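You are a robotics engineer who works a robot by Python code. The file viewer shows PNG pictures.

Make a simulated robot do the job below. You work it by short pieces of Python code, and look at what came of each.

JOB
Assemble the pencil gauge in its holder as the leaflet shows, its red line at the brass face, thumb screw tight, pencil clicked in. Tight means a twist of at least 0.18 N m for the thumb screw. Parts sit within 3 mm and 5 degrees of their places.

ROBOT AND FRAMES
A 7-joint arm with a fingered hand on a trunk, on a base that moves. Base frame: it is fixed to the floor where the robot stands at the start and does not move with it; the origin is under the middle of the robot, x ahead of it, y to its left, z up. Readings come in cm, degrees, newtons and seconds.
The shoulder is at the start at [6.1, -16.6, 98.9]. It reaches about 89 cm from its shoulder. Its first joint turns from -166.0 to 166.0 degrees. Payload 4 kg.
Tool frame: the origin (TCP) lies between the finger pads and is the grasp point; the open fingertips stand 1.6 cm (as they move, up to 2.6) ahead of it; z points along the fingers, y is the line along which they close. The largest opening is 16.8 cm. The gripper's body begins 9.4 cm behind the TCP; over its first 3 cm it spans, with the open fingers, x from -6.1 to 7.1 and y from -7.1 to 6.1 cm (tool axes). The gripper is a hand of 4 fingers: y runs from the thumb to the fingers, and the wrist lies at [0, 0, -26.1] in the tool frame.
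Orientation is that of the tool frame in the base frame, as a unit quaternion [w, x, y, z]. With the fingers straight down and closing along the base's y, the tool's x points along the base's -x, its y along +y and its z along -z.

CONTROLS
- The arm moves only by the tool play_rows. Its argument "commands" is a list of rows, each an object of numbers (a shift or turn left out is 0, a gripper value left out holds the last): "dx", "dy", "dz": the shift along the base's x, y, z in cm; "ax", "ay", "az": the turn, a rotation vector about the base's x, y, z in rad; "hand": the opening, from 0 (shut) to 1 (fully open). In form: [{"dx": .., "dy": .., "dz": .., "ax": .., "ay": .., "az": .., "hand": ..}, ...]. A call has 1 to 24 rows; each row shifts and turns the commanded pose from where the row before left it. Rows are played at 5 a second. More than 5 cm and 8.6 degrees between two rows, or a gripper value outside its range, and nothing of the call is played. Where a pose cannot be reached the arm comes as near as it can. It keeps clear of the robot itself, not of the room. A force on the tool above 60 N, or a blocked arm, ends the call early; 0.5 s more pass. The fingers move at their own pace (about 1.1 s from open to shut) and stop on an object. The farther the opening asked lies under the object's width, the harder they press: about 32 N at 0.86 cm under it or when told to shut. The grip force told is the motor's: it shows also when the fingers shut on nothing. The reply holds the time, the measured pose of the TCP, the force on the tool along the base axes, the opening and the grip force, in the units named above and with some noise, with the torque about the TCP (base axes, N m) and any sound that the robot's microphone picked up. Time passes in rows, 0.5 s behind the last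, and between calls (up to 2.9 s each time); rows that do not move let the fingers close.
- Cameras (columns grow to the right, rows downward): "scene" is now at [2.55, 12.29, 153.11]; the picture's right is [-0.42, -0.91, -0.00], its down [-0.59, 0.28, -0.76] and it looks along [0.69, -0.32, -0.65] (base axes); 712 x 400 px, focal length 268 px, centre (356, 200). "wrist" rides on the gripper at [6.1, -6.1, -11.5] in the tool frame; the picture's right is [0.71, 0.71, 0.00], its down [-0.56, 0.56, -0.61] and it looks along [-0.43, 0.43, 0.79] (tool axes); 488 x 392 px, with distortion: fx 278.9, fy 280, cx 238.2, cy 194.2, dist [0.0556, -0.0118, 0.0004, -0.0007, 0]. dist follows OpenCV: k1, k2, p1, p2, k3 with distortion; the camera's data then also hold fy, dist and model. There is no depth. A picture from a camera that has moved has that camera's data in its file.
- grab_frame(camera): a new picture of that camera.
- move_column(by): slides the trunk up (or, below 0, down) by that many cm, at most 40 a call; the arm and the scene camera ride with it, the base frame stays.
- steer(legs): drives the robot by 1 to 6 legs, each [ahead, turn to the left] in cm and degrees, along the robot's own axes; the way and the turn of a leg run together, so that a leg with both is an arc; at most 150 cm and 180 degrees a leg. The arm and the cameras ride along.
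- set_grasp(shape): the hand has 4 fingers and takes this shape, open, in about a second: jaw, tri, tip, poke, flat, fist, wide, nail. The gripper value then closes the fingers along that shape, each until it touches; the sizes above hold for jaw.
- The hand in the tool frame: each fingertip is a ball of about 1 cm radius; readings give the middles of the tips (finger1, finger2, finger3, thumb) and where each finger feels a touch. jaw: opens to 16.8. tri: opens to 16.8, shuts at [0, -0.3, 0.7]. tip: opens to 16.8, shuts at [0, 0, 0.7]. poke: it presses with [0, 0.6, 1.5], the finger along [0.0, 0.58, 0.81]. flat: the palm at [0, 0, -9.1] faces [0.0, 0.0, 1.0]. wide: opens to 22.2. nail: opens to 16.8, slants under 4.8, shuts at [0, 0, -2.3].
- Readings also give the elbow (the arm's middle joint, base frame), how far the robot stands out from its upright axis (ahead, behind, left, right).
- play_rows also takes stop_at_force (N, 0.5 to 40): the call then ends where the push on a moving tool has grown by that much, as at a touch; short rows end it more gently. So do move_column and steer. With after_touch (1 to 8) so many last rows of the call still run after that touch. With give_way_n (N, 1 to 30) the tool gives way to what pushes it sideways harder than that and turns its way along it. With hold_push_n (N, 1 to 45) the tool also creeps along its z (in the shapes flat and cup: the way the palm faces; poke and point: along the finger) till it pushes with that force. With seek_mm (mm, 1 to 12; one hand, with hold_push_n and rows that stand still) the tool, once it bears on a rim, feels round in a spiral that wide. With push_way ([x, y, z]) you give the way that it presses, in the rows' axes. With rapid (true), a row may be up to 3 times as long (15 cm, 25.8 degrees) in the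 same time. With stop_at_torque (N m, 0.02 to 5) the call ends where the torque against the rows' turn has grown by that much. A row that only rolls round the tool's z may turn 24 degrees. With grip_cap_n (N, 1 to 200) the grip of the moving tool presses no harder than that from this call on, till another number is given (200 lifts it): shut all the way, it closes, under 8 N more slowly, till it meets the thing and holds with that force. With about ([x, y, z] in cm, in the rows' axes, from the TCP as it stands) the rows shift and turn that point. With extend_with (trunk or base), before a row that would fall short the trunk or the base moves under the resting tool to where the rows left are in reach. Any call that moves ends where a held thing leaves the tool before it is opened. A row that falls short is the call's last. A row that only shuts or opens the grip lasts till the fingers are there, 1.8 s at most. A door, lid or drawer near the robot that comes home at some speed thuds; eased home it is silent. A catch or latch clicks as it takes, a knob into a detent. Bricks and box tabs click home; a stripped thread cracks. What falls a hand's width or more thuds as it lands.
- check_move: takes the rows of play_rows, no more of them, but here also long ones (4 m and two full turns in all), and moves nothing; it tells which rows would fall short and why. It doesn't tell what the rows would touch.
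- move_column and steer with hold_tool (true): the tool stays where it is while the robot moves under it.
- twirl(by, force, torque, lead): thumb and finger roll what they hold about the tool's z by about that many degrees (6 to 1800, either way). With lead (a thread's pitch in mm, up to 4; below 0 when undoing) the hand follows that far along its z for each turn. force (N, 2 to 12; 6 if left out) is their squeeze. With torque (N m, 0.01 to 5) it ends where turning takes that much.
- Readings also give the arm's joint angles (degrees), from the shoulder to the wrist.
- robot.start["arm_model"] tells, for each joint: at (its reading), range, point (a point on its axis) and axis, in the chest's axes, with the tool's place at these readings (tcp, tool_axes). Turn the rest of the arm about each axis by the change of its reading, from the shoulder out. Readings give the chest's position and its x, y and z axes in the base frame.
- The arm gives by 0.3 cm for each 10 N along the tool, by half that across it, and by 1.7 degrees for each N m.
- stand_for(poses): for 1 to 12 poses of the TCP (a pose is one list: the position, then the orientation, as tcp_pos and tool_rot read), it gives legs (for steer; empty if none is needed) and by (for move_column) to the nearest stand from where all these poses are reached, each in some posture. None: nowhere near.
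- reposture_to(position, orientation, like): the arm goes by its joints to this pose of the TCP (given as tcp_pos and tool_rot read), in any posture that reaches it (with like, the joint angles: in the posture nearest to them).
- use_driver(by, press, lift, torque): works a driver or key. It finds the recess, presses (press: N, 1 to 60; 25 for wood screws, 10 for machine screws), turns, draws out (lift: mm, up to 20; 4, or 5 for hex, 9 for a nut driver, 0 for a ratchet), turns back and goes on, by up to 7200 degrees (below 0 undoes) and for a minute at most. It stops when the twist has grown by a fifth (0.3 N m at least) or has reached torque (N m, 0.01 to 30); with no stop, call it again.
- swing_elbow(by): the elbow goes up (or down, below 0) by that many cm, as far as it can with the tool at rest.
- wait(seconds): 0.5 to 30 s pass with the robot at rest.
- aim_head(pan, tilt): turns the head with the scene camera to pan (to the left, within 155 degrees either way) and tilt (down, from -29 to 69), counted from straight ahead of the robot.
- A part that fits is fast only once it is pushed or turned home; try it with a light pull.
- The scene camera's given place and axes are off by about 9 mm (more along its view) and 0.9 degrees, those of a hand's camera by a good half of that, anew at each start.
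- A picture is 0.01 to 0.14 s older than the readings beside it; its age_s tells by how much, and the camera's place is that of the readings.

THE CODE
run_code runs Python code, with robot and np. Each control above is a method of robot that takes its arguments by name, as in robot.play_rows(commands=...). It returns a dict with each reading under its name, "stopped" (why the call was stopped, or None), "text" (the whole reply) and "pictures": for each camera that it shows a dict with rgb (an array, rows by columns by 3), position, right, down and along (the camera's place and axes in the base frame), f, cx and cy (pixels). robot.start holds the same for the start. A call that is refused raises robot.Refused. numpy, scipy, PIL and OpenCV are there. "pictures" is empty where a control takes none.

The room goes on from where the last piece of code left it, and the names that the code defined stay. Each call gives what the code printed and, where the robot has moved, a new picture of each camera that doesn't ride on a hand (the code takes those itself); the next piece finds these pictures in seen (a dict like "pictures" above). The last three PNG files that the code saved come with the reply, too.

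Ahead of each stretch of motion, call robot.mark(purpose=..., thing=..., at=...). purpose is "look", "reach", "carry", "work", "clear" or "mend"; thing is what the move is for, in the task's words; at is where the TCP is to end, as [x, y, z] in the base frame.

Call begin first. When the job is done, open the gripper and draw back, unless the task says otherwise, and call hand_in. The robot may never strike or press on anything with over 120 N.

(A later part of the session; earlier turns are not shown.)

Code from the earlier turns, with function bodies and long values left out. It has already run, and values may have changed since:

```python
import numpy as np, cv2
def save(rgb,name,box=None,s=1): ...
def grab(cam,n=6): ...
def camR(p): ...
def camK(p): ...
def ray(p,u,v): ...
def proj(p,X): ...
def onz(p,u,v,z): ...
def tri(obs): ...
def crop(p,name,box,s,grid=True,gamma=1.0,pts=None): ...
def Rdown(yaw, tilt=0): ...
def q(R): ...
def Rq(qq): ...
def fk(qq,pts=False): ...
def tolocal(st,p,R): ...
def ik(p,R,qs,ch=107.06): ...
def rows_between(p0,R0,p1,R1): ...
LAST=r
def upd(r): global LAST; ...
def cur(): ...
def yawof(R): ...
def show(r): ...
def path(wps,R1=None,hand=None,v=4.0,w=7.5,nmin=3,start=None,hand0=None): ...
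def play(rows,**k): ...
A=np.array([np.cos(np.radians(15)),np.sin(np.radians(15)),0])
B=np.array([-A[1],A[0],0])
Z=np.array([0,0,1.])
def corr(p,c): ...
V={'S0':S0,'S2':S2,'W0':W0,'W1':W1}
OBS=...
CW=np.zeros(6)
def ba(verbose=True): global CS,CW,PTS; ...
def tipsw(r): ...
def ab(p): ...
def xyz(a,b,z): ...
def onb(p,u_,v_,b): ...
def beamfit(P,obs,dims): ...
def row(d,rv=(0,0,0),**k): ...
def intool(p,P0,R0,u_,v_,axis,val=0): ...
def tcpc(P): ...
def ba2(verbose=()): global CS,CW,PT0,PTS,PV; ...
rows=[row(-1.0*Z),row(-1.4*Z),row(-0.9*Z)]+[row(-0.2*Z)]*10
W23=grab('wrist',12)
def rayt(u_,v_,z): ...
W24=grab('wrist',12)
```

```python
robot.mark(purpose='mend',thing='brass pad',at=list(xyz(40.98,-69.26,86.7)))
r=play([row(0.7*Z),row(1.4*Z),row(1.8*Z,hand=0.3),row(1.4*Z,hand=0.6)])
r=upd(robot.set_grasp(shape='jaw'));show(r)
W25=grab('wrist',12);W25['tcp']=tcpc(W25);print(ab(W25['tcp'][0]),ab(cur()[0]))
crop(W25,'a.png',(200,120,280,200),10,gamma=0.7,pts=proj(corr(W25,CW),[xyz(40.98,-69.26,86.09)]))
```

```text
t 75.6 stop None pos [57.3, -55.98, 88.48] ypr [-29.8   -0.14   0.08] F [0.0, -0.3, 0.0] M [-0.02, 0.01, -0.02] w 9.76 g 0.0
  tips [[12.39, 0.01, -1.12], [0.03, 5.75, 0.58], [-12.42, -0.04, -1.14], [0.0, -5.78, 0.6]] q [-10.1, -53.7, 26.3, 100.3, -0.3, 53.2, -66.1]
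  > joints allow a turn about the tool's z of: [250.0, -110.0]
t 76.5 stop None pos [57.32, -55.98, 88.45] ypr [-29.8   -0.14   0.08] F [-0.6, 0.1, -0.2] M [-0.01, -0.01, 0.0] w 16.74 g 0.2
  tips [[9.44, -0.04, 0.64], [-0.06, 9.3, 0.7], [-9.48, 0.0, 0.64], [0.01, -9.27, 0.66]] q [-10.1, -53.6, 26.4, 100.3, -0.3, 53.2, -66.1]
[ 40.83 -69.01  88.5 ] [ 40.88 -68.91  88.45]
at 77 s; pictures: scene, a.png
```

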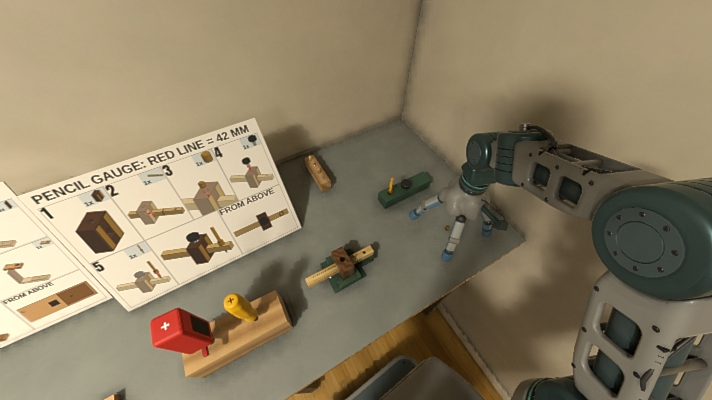

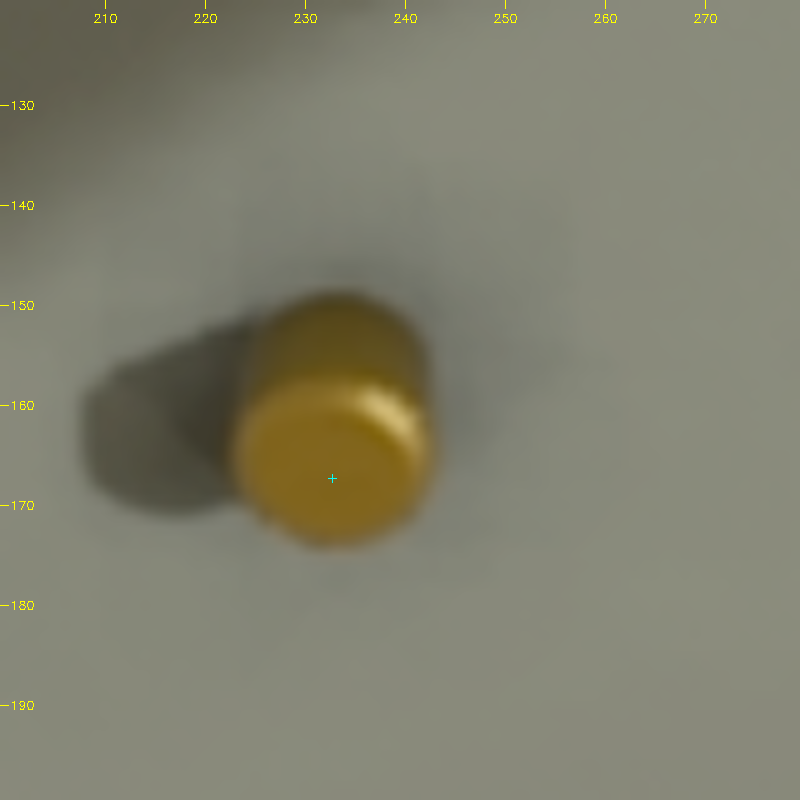

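```python
t=rayt(232.9,166.2,88.48-86.09);Rc=W25['tcp'][1];d=Rc.apply(t);print(t,ab(d));d[2]=0
rows=[row(d*.3,hand=0.75),row(d*.3-0.1*Z,hand=0.5),row(d*.3-0.3*Z,hand=0.3),row(d*.1-0.4*Z,hand=0.18),row(-0.4*Z,hand=0.15),row(-0.25*Z),row(0*Z),row(0*Z)]
r=play(rows,grip_cap_n=3)
W26=grab('wrist',12);W26['tcp']=tcpc(W26);print(ab(W26['tcp'][0]),ab(cur()[0]))
crop(W26,'a.png',(170,110,310,250),7,gamma=0.7)
```

```text
[-0.21 -0.13  2.39] [ 0.07 -0.24 -2.39]
t 79.5 stop None pos [57.41, -56.52, 87.03] ypr [-29.8   -0.14   0.08] F [0.1, 0.1, 0.3] M [0.01, 0.0, 0.0] w 2.9 g 0.0
  tips [[2.31, 0.01, 0.64], [0.02, 2.28, 0.53], [-2.18, -0.02, 0.59], [0.02, -2.31, 0.64]] q [-10.0, -53.4, 28.4, 100.4, -0.3, 51.0, -66.5]
  > mean force: [0.0, 0.12, -0.12]
  > joints allow a turn about the tool's z of: [250.0, -100.0]
[ 41.01 -69.47  86.93] [ 40.83 -69.45  87.03]
at 79 s; pictures: scene, a.png
```

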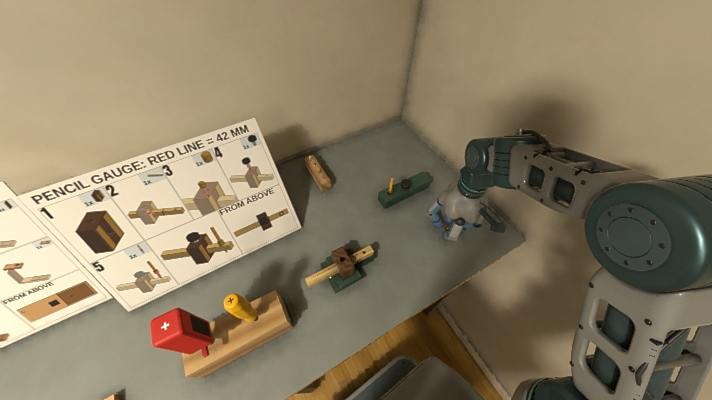

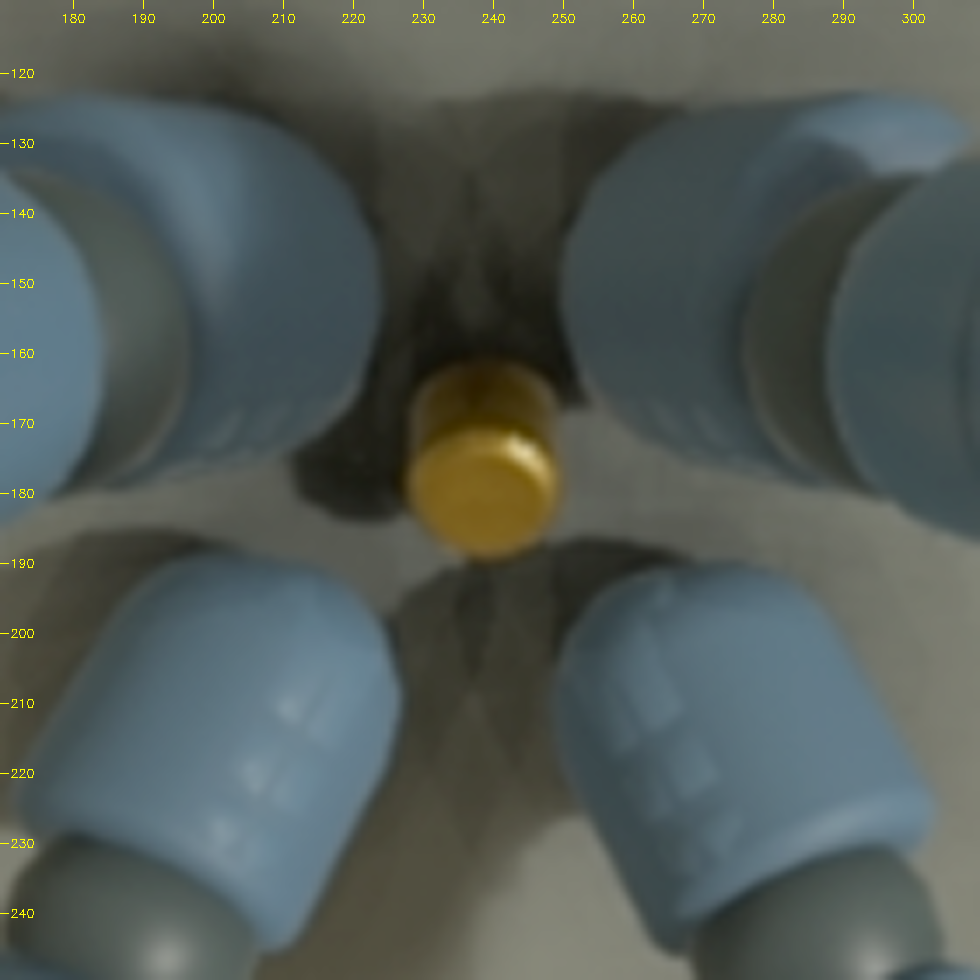

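```python
r=play([row(0.09*B-0.1*Z,hand=0.11),row(-0.1*Z),row(0*Z),row(0*Z,hand=0.0),row(0*Z),row(0*Z)],grip_cap_n=2)
W27=grab('wrist',12);W27['tcp']=tcpc(W27);print(ab(W27['tcp'][0]),ab(cur()[0]))
crop(W27,'a.png',(170,110,310,250),7,gamma=0.7)
```

```text
t 81.4 stop None pos [57.53, -56.43, 86.85] ypr [-29.8   -0.14   0.08] F [-0.4, -0.3, -0.6] M [0.01, 0.01, 0.0] w 0.91 g 2.3
  tips [[1.41, -0.04, 0.66], [0.09, 1.46, 0.62], [-1.38, 0.02, 0.63], [0.04, -1.27, 0.51]] q [-9.9, -53.5, 28.4, 100.7, -0.3, 50.7, -66.4]
  > mean force: [0.11, 0.01, 0.31]
  > touch: [[0.6, -0.01, 0.69], [0.01, 0.61, 0.7], [-0.63, 0.11, 0.7], [-0.01, -0.51, 0.66]]
  > joints allow a turn about the tool's z of: [250.0, -100.0]
[ 40.9  -69.46  86.85] [ 40.96 -69.4   86.85]
at 81 s; pictures: scene, a.png
```

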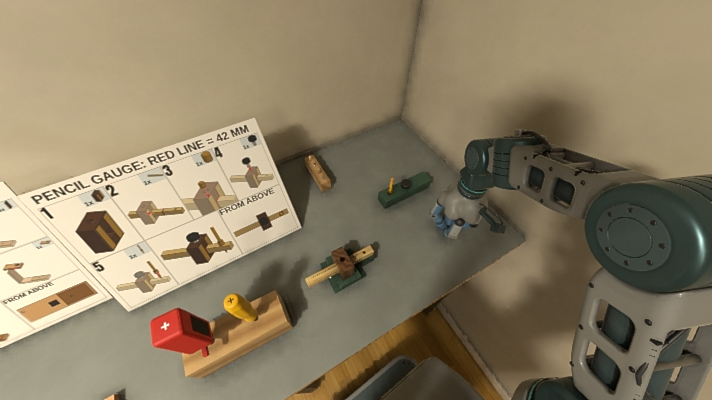

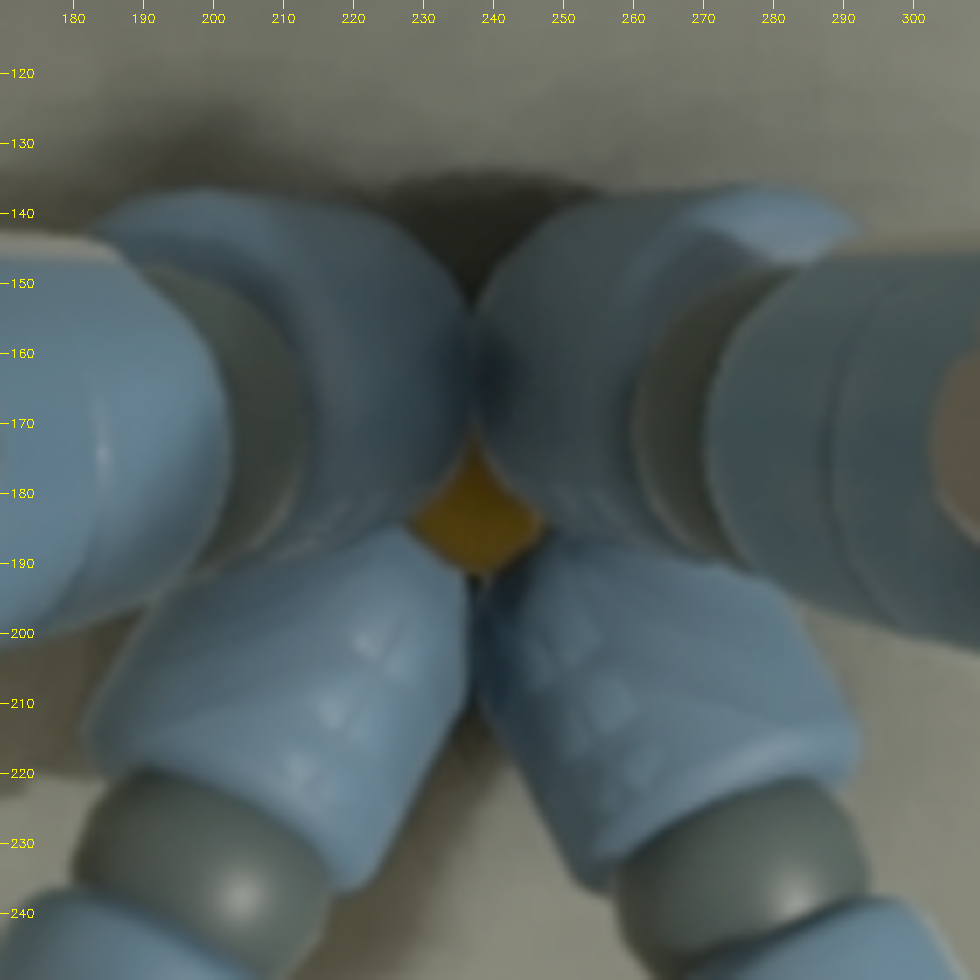

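```python
r=play([dict(dz=0)]*7,hold_push_n=12)
W27=grab('wrist',12);W27['tcp']=tcpc(W27);print(ab(W27['tcp'][0]),ab(cur()[0]))
crop(W27,'a.png',(190,140,290,230),9,gamma=0.6)
```

```text
t 83.0 stop None pos [57.48, -56.31, 86.69] ypr [-29.8   -0.22  -0.06] F [-1.2, 0.1, 11.8] M [-0.01, 0.08, 0.0] w 0.98 g 2.4
  tips [[1.46, 0.05, 0.57], [0.09, 1.46, 0.62], [-1.28, -0.09, 0.59], [0.04, -1.27, 0.51]] q [-10.0, -53.4, 28.7, 100.6, -0.3, 50.4, -66.5]
  > mean force: [-1.49, 0.11, 10.45]
  > touch: [[1.2, -0.13, 1.32], [0.15, 0.67, 0.77], [-0.93, -0.07, 1.1], [0.13, -1.01, 1.18]]
  > joints allow a turn about the tool's z of: [250.0, -100.0]
[ 40.9  -69.42  86.67] [ 40.95 -69.27  86.69]
at 83 s; pictures: scene, a.png
```

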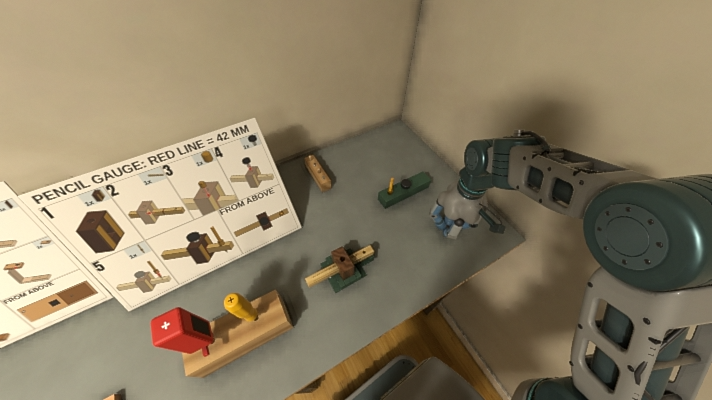

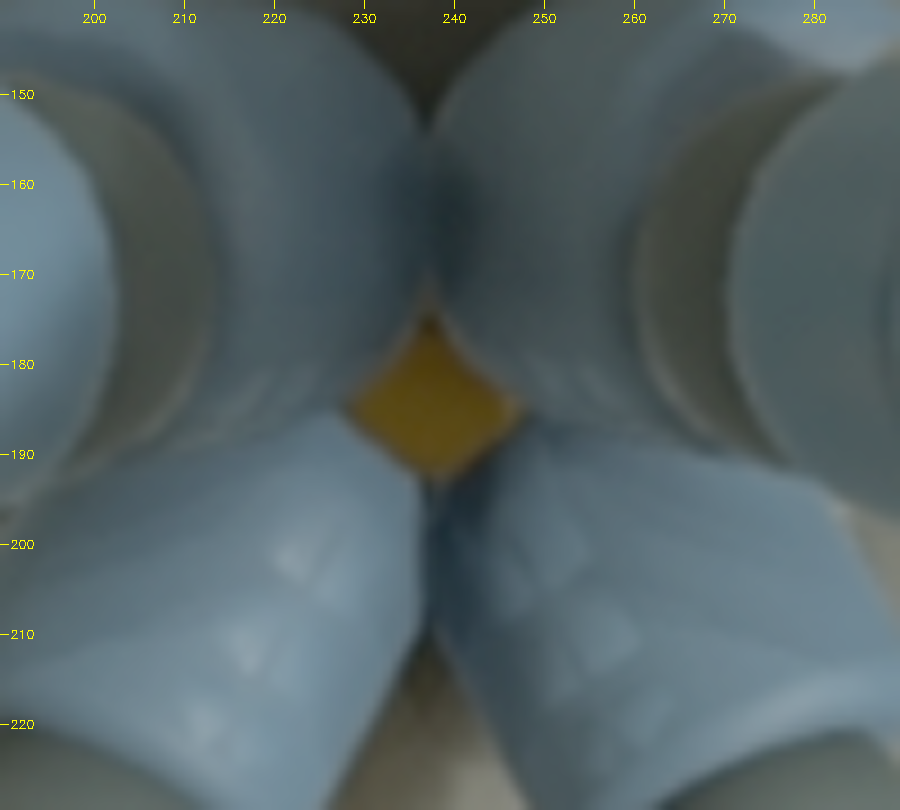

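```python
robot.mark(purpose='carry',thing='brass pad',at=list(xyz(44.35,-39.13,93.6)))
r=play([row(0.25*Z),row(0.3*Z),row(0.4*Z),row(0*Z),row(0*Z),row(0*Z)])
W28=grab('wrist',12);W28['tcp']=tcpc(W28);print(ab(W28['tcp'][0]),ab(cur()[0]))
crop(W28,'a.png',(190,140,290,230),9,gamma=0.6)
```

```text
t 84.3 stop None pos [57.45, -56.54, 87.27] ypr [-29.8   -0.14   0.08] F [0.6, -0.3, 0.2] M [-0.01, 0.03, -0.02] w 0.96 g 1.9
  tips [[1.46, 0.05, 0.57], [0.09, 1.46, 0.62], [-1.28, -0.09, 0.59], [0.04, -1.27, 0.51]] q [-10.1, -53.2, 28.1, 100.3, -0.3, 51.3, -66.5]
  > mean force: [0.04, 0.33, 0.4]
  > touch: [[0.66, -0.04, 0.75], [-0.04, 0.62, 0.7], [-0.57, 0.0, 0.66], [-0.05, -0.57, 0.66]]
  > joints allow a turn about the tool's z of: [250.0, -100.0]
[ 40.9  -69.49  87.11] [ 40.86 -69.48  87.27]
at 84 s; pictures: scene, a.png
```

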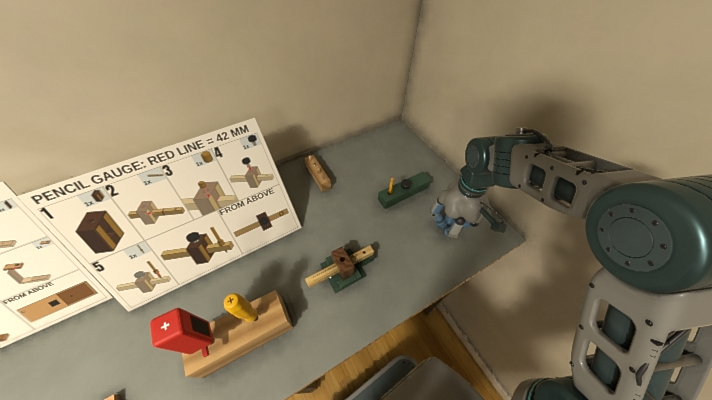

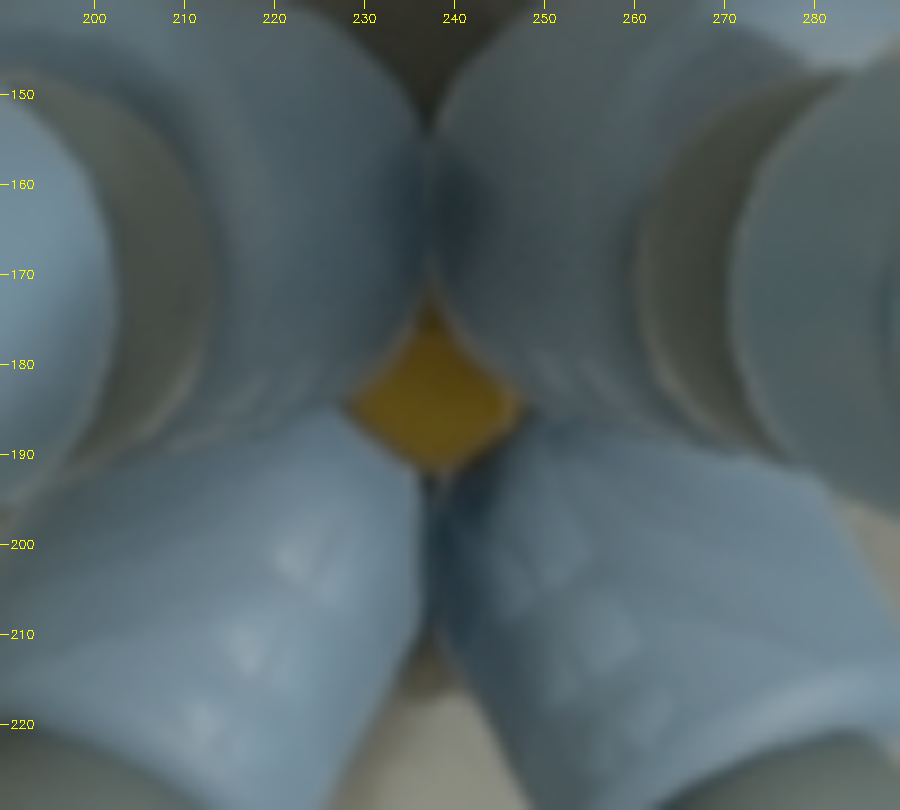

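```python
def prof(P): 
    g=P['rgb'].astype(float);y=(g[186:198,236:240,0]-g[186:198,236:240,2]).mean(1);return y.round(0)
r=upd(robot.wait(seconds=2.5));show(r)
W29=grab('wrist',12);W29['tcp']=tcpc(W29)
print(prof(W27));print(prof(W28));print(prof(W29))
```

```text
t 86.8 stop None pos [57.44, -56.54, 87.25] ypr [-29.8   -0.14   0.08] F [0.4, -0.5, -0.3] M [0.01, 0.02, 0.0] w 0.81 g 1.6
  tips [[1.46, 0.05, 0.57], [0.09, 1.46, 0.62], [-1.3, 0.01, 0.67], [-0.02, -1.33, 0.74]] q [-10.1, -53.2, 28.1, 100.4, -0.3, 51.3, -66.5]
  > mean force: [0.03, -0.07, -0.06]
  > touch: [[0.55, -0.04, 0.69], [-0.03, 0.62, 0.66], [-0.6, 0.02, 0.75], [-0.03, -0.52, 0.64]]
[ 40.  41.  42.  41.  38.  30.  17.   2.  -8. -12. -14. -15.]
[ 43.  44.  42.  41.  35.  23.   8.  -3.  -9. -12. -14. -16.]
[ 38.  40.  40.  38.  33.  22.   8.  -2.  -8. -12. -14. -15.]
at 87 s; pictures: scene
```

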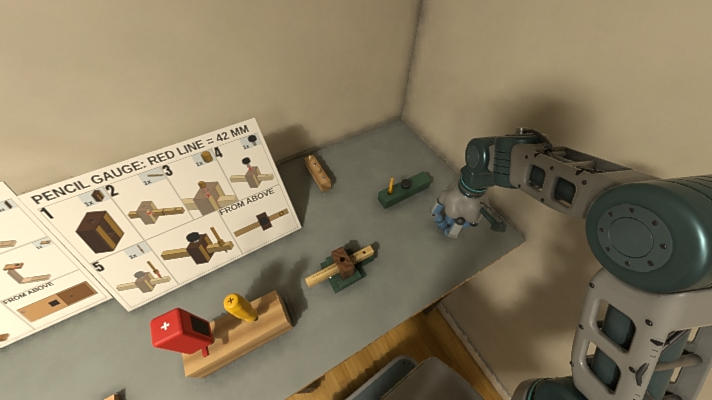

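```python
rows=path([xyz(42,-62,88.8),xyz(44.3,-50,95.5),xyz(45.2,-40.3,97.5)],Rdown(-30),v=2.2);print(len(rows))
r=play(rows)
W30=grab('wrist',16);W30['tcp']=tcpc(W30);print(ab(W30['tcp'][0]),ab(cur()[0]),prof(W30))
crop(W30,'a.png',(0,0,488,392),2,gamma=0.8)
crop(W30,'b.png',(190,55,320,200),7,gamma=0.7,pts=proj(corr(W30,CW),[PTS[k] for k in ['shole','sFL','sBL','sFR','sBR']]))
```

```text
18
t 90.9 stop None pos [54.13, -27.1, 97.48] ypr [-29.77   0.22   0.06] F [-0.2, -0.4, -0.2] M [0.02, 0.04, 0.0] w 0.75 g 2.4
  tips [[1.39, -0.04, 0.72], [0.09, 1.46, 0.62], [-1.3, 0.01, 0.67], [-0.02, -1.33, 0.74]] q [-34.9, -67.4, 13.4, 99.9, -0.5, 66.8, -27.3]
  > touch: [[0.59, 0.03, 0.72], [0.0, 0.62, 0.72], [-0.58, 0.07, 0.79], [0.0, -0.54, 0.69]]
  > joints allow a turn about the tool's z of: [200.0, -140.0]
[ 45.26 -40.05  97.47] [ 45.27 -40.19  97.48] [ 42.  44.  44.  40.  33.  21.  11.   6.   2.  -1.  -5. -10.]
at 91 s; pictures: scene, a.png, b.png
```

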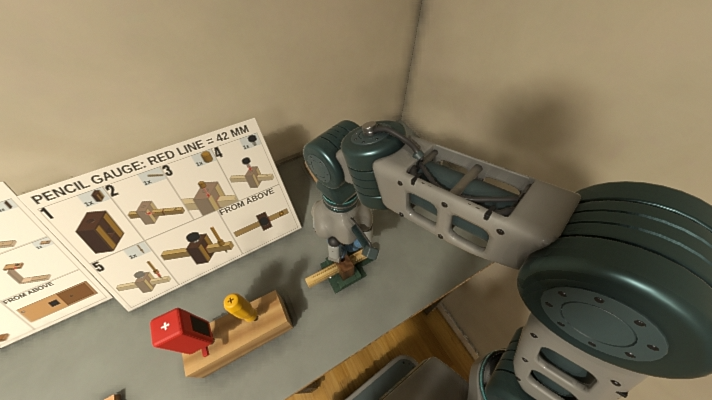

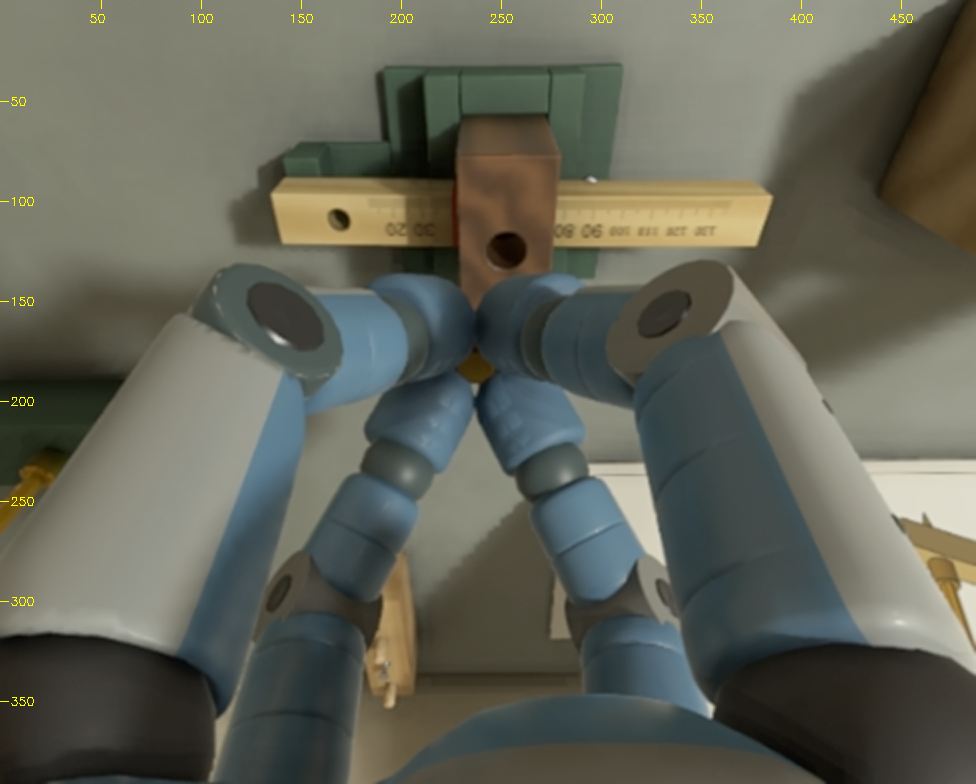

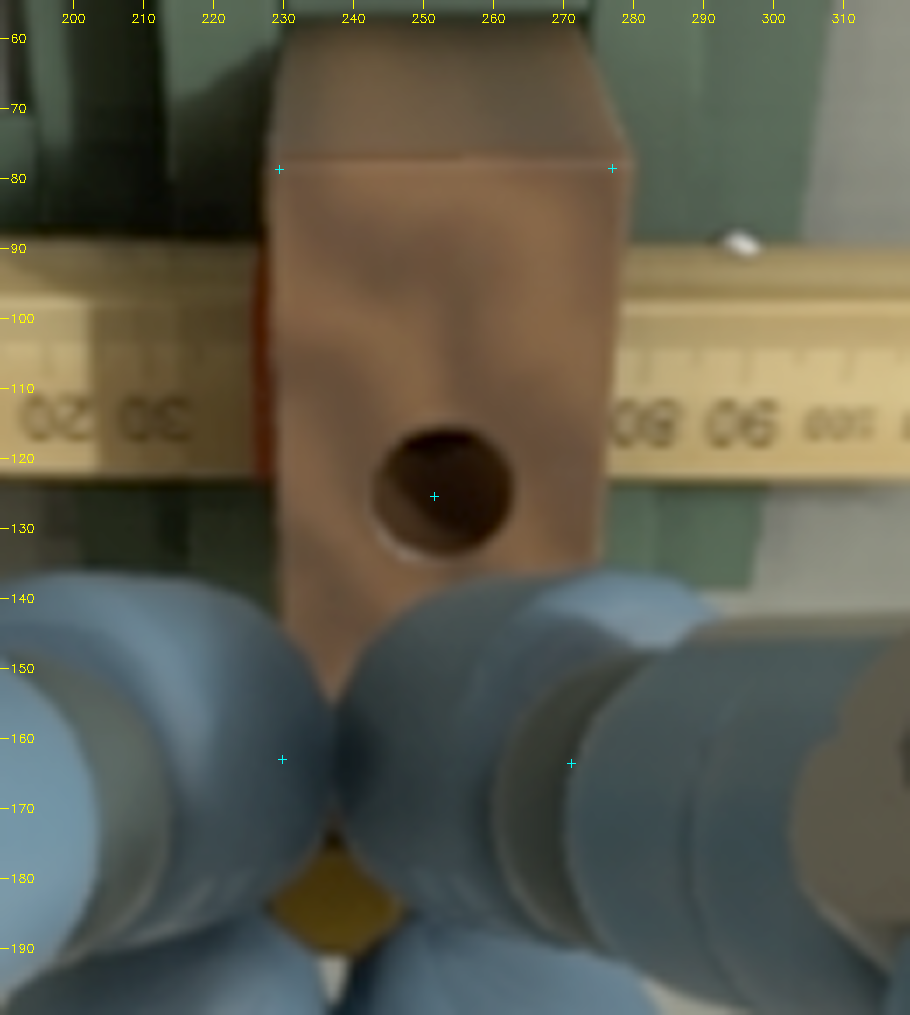

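```python
V['W30']=W30
OBS['W30']={'shole':(252.9,124.8),'sFL':(227.8,77.8),'sBL':(280,77.3),'rFL':(141.5,77.5)}
OBS['W30'].pop('rFL')
ba2(['shole','sFL','sBL','sFR','sBR'])
print(PT0['position'],PV['W30'])
p=corr(W30,CW);zt=PTS['shole'][2]
h=onz(p,252.9,124.8,zt);c1=onz(p,227.8,77.8,zt);c2=onz(p,280,77.3,zt);print(ab(h),ab(c1),ab(c2))
HOFF=ab(h)-(ab(c1)+ab(c2))/2;print(HOFF)
pc,Rc=W30['tcp']
d=h-pc;d[2]=zt+1.8+0.5-pc[2];print(ab(d))
robot.mark(purpose='carry',thing='brass pad',at=list(pc+d-0.5*Z))
r=play(path([pc+d*[.8,.8,.55],pc+d],None,v=0.9,start=(pc,Rc)))
W31=grab('wrist',16);W31['tcp']=tcpc(W31);print(ab(W31['tcp'][0]),ab(cur()[0]),prof(W31))
crop(W31,'b.png',(180,80,300,200),8,gamma=0.7,pts=proj(corr(W31,CW),[h,c1,c2]))
```

```text
cost 54.69175005875472 CW [ 0.13 -0.    0.35] [-0.4   0.19  0.1 ] sd [0.06 0.08 0.11] [0.18 0.18 0.17] CS [0.12 0.25 1.69] [-0.17  0.05  0.52] [[236.97 182.28]] [ 0.15  0.13  2.12 -0.73 -0.01  0.28]
shole [ 44.32 -39.07  91.74]
sFL [ 41.46 -40.61  91.83]
sBL [ 41.44 -37.64  91.8 ]
sFR [ 47.12 -40.52  91.72]
sBR [ 47.13 -37.61  91.77]
[  5.98  -5.83 -11.21] [-0.02  0.    0.01  0.    0.   -0.  ]
[ 44.31 -39.05  91.74] [ 41.48 -40.6   91.74] [ 41.45 -37.59  91.74]
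[2.85 0.05 0.  ]
[-0.95  1.   -3.43]
t 92.6 stop None pos [53.05, -26.32, 93.94] ypr [-29.77   0.22   0.06] F [-1.1, -0.6, -0.6] M [0.01, 0.05, 0.01] w 0.74 g 2.6
  tips [[1.39, -0.04, 0.72], [0.09, 1.46, 0.62], [-1.32, 0.01, 0.72], [-0.02, -1.33, 0.74]] q [-34.2, -69.8, 15.0, 104.9, -0.5, 60.1, -25.6]
  > touch: [[0.65, 0.04, 0.74], [-0.01, 0.58, 0.68], [-0.56, -0.08, 0.74], [-0.02, -0.54, 0.68]]
  > joints allow a turn about the tool's z of: [200.0, -140.0]
[ 44.35 -39.29  94.01] [ 44.43 -39.15  93.94] [ 42.  44.  44.  42.  34.  22.   8.  -4. -11. -15. -17. -18.]
at 93 s; pictures: scene, b.png
```

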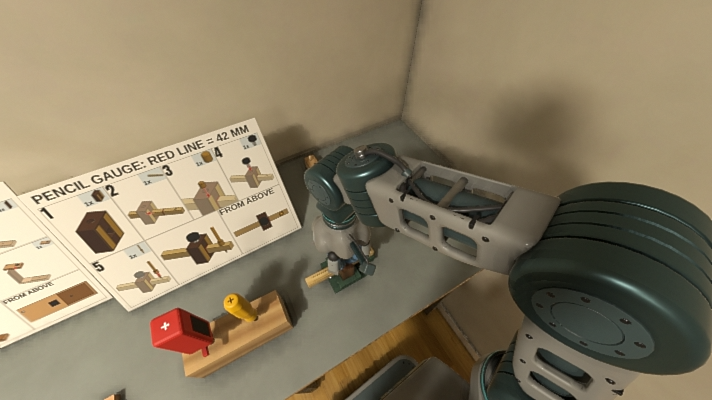

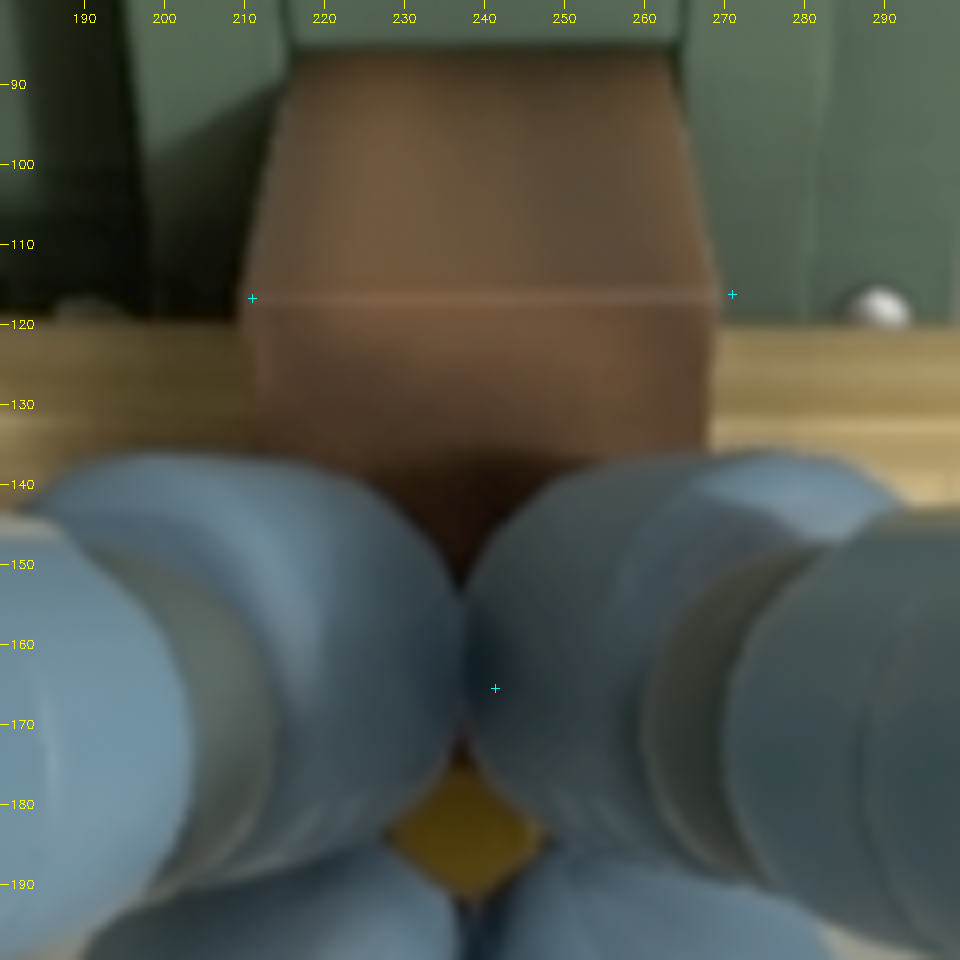

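```python
Rc=W31['tcp'][1]
def tab(t): return ab(Rc.apply(t))
for zt_ in (2.15,2.25):
    c1=tab(rayt(209.3,117,zt_));c2=tab(rayt(269.5,116.3,zt_));print(c1,c2,(c1+c2)/2+HOFF)
print('pad',[tab(rayt(237.8,183.5,z)) for z in (0.6,0.65,0.7)],'far edge',tab(rayt(237.9,191.6,0.66)))
# compare with the pad's look when it stood on the table
print('W26 top centre/far edge',rayt(238.8,180.5,0.82),tab(rayt(238.8,180.5,0.82)),tab(rayt(238.8,189.2,0.82)))
```

```text
[-2.9  -1.38 -2.15] [-2.96  1.61 -2.14] [-0.08  0.16 -2.15]
[-2.86 -1.39 -2.25] [-2.92  1.62 -2.24] [-0.04  0.16 -2.25]
pad [array([ 0.02,  0.05, -0.6 ]), array([ 0.05,  0.05, -0.65]), array([ 0.09,  0.05, -0.7 ])] far edge [ 0.59  0.05 -0.66]
W26 top centre/far edge [0.08 0.06 0.82] [-0.02  0.1  -0.82] [ 0.55  0.1  -0.82]
at 93 s; pictures: none, as the robot has not moved
```

```python
r=play([row(-0.09*A+0.1*B-0.1*Z)]+[row(-0.1*Z)]*8,stop_at_force=2.5)
W32=grab('wrist',16);W32['tcp']=tcpc(W32);print(ab(W32['tcp'][0]),ab(cur()[0]),prof(W32))
crop(W32,'b.png',(190,100,290,200),10,gamma=0.7)
```

```text
t 94.2 stop stopped in row 6: the force on the tool changed by as much as was asked; the commanded pose now lies on the row's line, as far along as the tool got pos [52.88, -26.34, 93.64] ypr [-29.77   0.22   0.06] F [-0.6, -0.2, 1.2] M [-0.04, -0.02, 0.0] w 0.74 g 1.9
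  tips [[1.39, -0.04, 0.72], [0.09, 1.46, 0.62], [-1.32, 0.01, 0.72], [-0.02, -1.33, 0.74]] q [-34.2, -70.1, 15.3, 105.4, -0.5, 59.4, -25.4]
  > touch: [[0.61, 0.09, 0.69], [0.0, 0.55, 0.69], [-0.6, -0.05, 0.68], [-0.02, -0.82, 1.08]]
  > joints allow a turn about the tool's z of: [200.0, -140.0]
  > stopped in row 6: the force on the tool changed by as much as was asked; the commanded pose now lies on the row's line, as far along as the tool got
[ 44.35 -39.09  93.61] [ 44.26 -39.13  93.64] [ 44.  44.  44.  42.  35.  22.   7.  -4. -12. -15. -18. -19.]
at 94 s; pictures: scene, b.png
```

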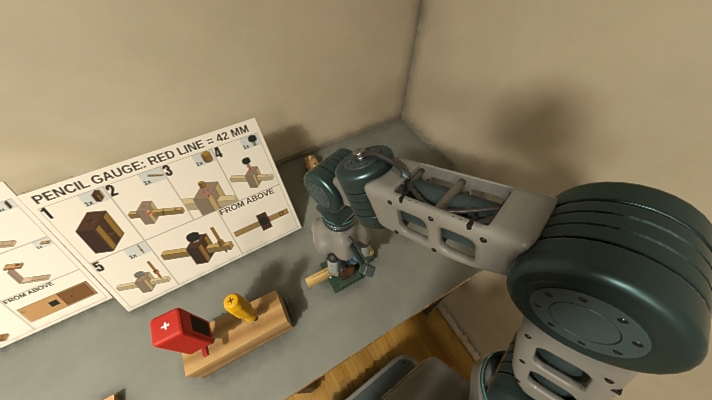

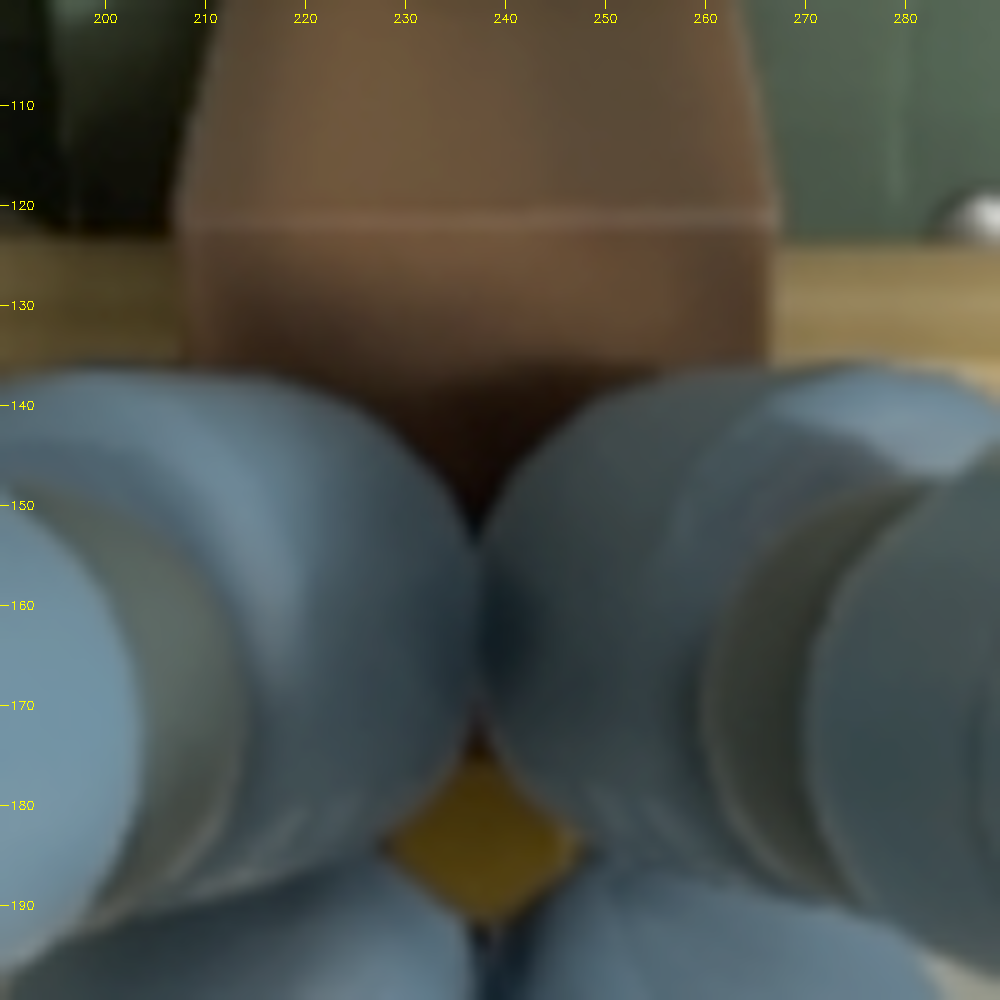

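```python
Rc=W32['tcp'][1]
c1=tab(rayt(206.8,121.8,1.87));c2=tab(rayt(268,121.1,1.87));e=(c1+c2)/2+HOFF-np.array([0.03,0.05,0]);print(c1,c2,e)
if np.hypot(e[0],e[1])<0.08:
    robot.mark(purpose='clear',thing='brass pad',at=list(cur()[0]))
    r=play([row(0.03*Z,hand=0.10),row(0*Z),row(0*Z)])
    W33=grab('wrist',16);W33['tcp']=tcpc(W33)
    crop(W33,'b.png',(190,100,290,220),8,gamma=0.55)
```

```text
[-2.78 -1.49 -1.87] [-2.83  1.52 -1.86] [ 0.02  0.01 -1.86]
t 95.7 stop None pos [52.88, -26.33, 93.63] ypr [-29.77   0.22   0.06] F [0.5, 0.5, 0.3] M [0.01, 0.0, -0.02] w 1.62 g 0.1
  tips [[1.86, -0.03, 0.73], [0.03, 1.73, 0.62], [-1.76, -0.04, 0.75], [0.02, -1.78, 0.71]] q [-34.2, -70.1, 15.3, 105.4, -0.5, 59.3, -25.4]
  > mean force: [0.36, 0.31, 0.57]
  > joints allow a turn about the tool's z of: [200.0, -140.0]
at 96 s; pictures: scene, b.png
```

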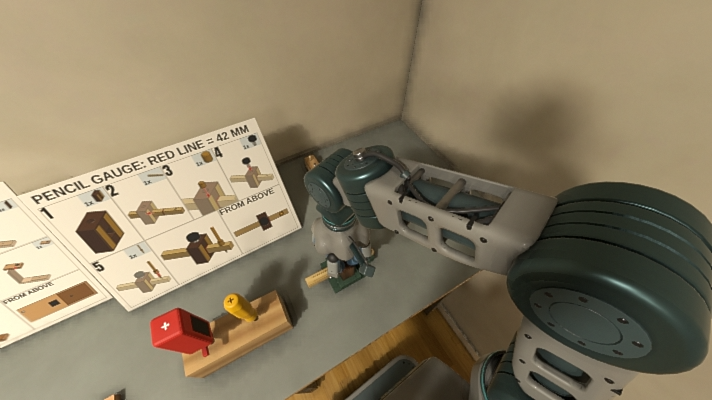

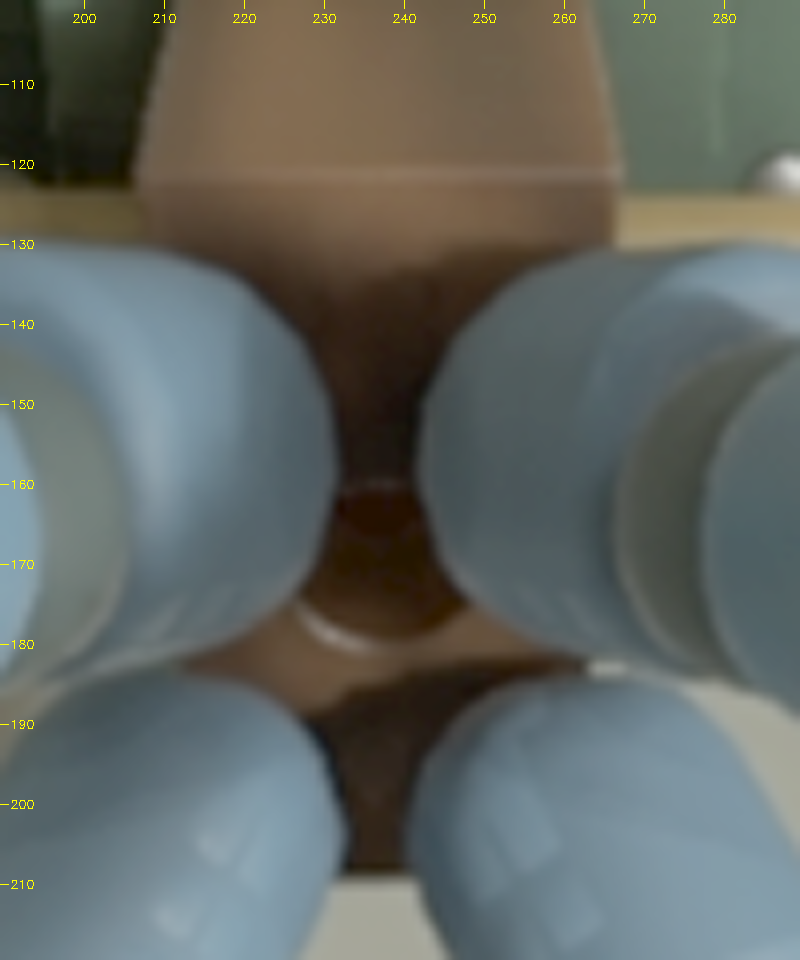

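```python
robot.mark(purpose='reach',thing='thumb screw',at=list(xyz(56.55,-65.93,90.3)))
r=play(path([xyz(44.6,-39.3,95.5),xyz(47.3,-40.6,98.5)],None,hand=0.28,hand0=0.1,v=2))
W34=grab('wrist',24);W34['tcp']=tcpc(W34)
uv=proj(corr(W34,CW),PTS['shole'])[0].astype(int)
crop(W34,'a.png',(uv[0]-30,uv[1]-30,uv[0]+30,uv[1]+30),12,gamma=0.4)
r=play(path([xyz(51.5,-56,99.5),xyz(55.6,-65.3,98.8),xyz(56.5,-65.93,93.5)],Rdown(-30),hand=0.28,v=3.2),grip_cap_n=7)
W35=grab('wrist',16);W35['tcp']=tcpc(W35);print(ab(W35['tcp'][0]),ab(cur()[0]))
crop(W35,'b.png',(170,100,310,240),7,gamma=0.6,pts=proj(corr(W35,CW),[PTS['knob']]))
```

```text
t 97.3 stop None pos [56.19, -27.07, 98.38] ypr [-29.77   0.33   0.09] F [-0.5, 0.5, 0.6] M [-0.03, 0.0, 0.01] w 4.49 g 0.1
  tips [[3.3, -0.05, 0.75], [-0.07, 3.31, 0.69], [-3.32, 0.04, 0.69], [-0.03, -3.3, 0.7]] q [-36.7, -63.6, 15.7, 94.8, -0.8, 69.5, -29.1]
  > joints allow a turn about the tool's z of: [210.0, -140.0]
t 100.7 stop None pos [71.43, -49.01, 93.76] ypr [-29.91  -0.19  -0.17] F [0.6, 0.2, 0.3] M [-0.06, -0.02, 0.01] w 4.49 g 0.0
  tips [[3.3, -0.05, 0.75], [-0.07, 3.31, 0.69], [-3.32, 0.04, 0.69], [-0.03, -3.3, 0.7]] q [-33.6, -34.6, 42.1, 63.3, 0.2, 74.4, -61.9]
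  > joints allow a turn about the tool's z of: [240.0, -110.0]
[ 56.4  -65.68  93.67] [ 56.31 -65.83  93.76]
at 101 s; pictures: scene, a.png, b.png
```

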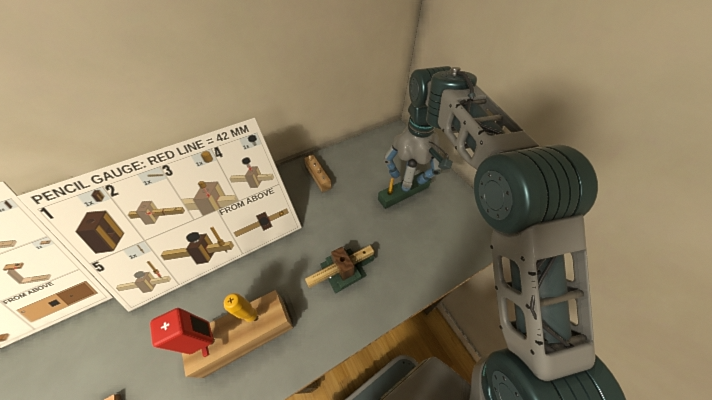

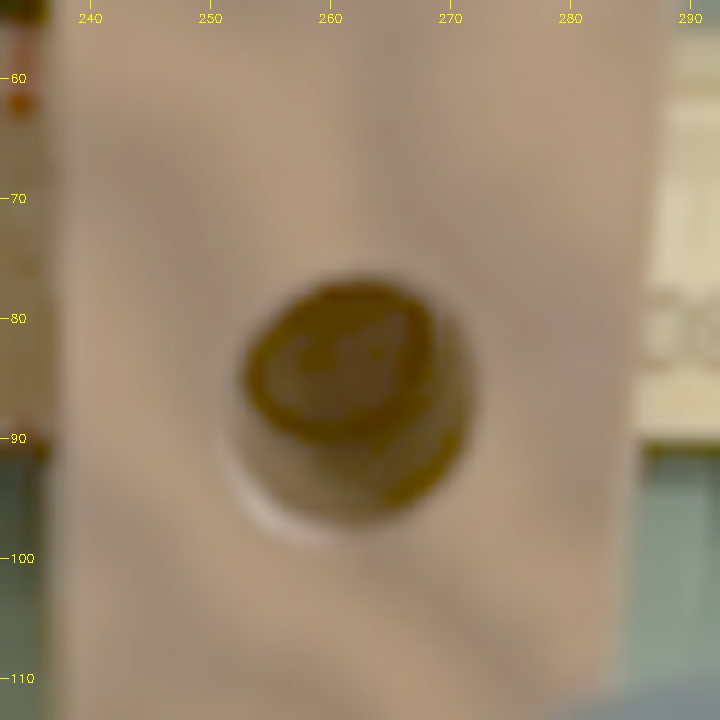

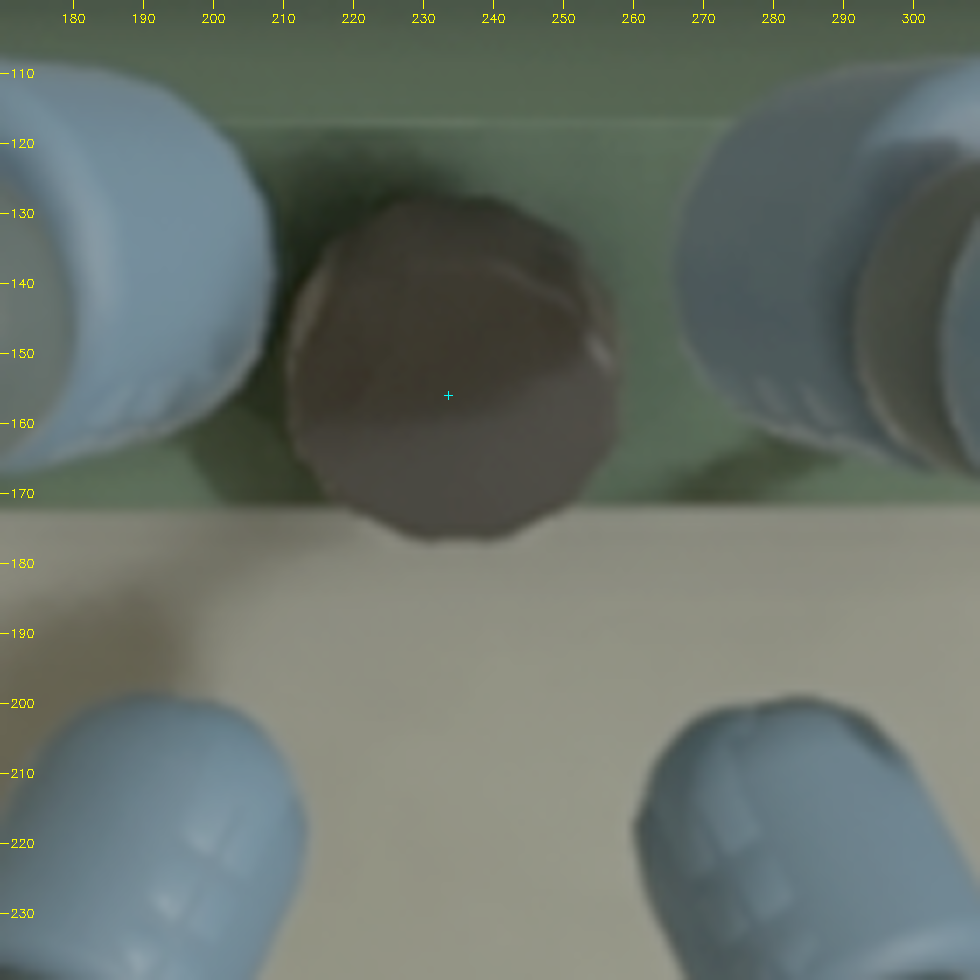

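```python
Rc=W35['tcp'][1];zt_=93.71-89.97
t=(rayt(234.3,136.3,zt_)+rayt(234.3,177,zt_))/2;print(t,tab(t),np.linalg.norm(rayt(210.4,157,zt_)-rayt(258.2,157,zt_)),np.linalg.norm(rayt(234.3,136.3,zt_)-rayt(234.3,177,zt_)))
d=Rc.apply(t);d[2]=0
rows=[row(d*.5-0.8*Z),row(d*.5-1.1*Z),row(-0.8*Z,hand=0.25),row(-0.35*Z)]+[row(-0.12*Z)]*7+[row(0.06*Z)]
r=play(rows,stop_at_force=2.5,after_touch=1)
W36=grab('wrist',16);W36['tcp']=tcpc(W36);print(ab(W36['tcp'][0]),ab(cur()[0]))
crop(W36,'b.png',(170,110,310,250),7,gamma=0.6)
```

```text
[-0.35  0.09  3.74] [ 0.32 -0.19 -3.74] 2.9284235911073195 2.839856816935512
t 103.7 stop None pos [72.12, -49.11, 90.5] ypr [-30.02  -0.11  -0.03] F [-0.3, -1.2, -0.3] M [0.02, 0.04, -0.02] w 4.18 g 0.1
  tips [[3.06, 0.03, 0.59], [0.05, 3.17, 0.69], [-3.12, -0.04, 0.7], [0.01, -3.09, 0.79]] q [-33.5, -34.7, 45.5, 64.0, 0.2, 70.3, -62.0]
  > touch: [-, -, -, [-0.1, -3.23, 1.84]]
  > joints allow a turn about the tool's z of: [240.0, -110.0]
  > a touch in row 8; it went on from row 12
[ 56.84 -65.97  90.31] [ 56.95 -66.1   90.5 ]
at 104 s; pictures: scene, b.png
```

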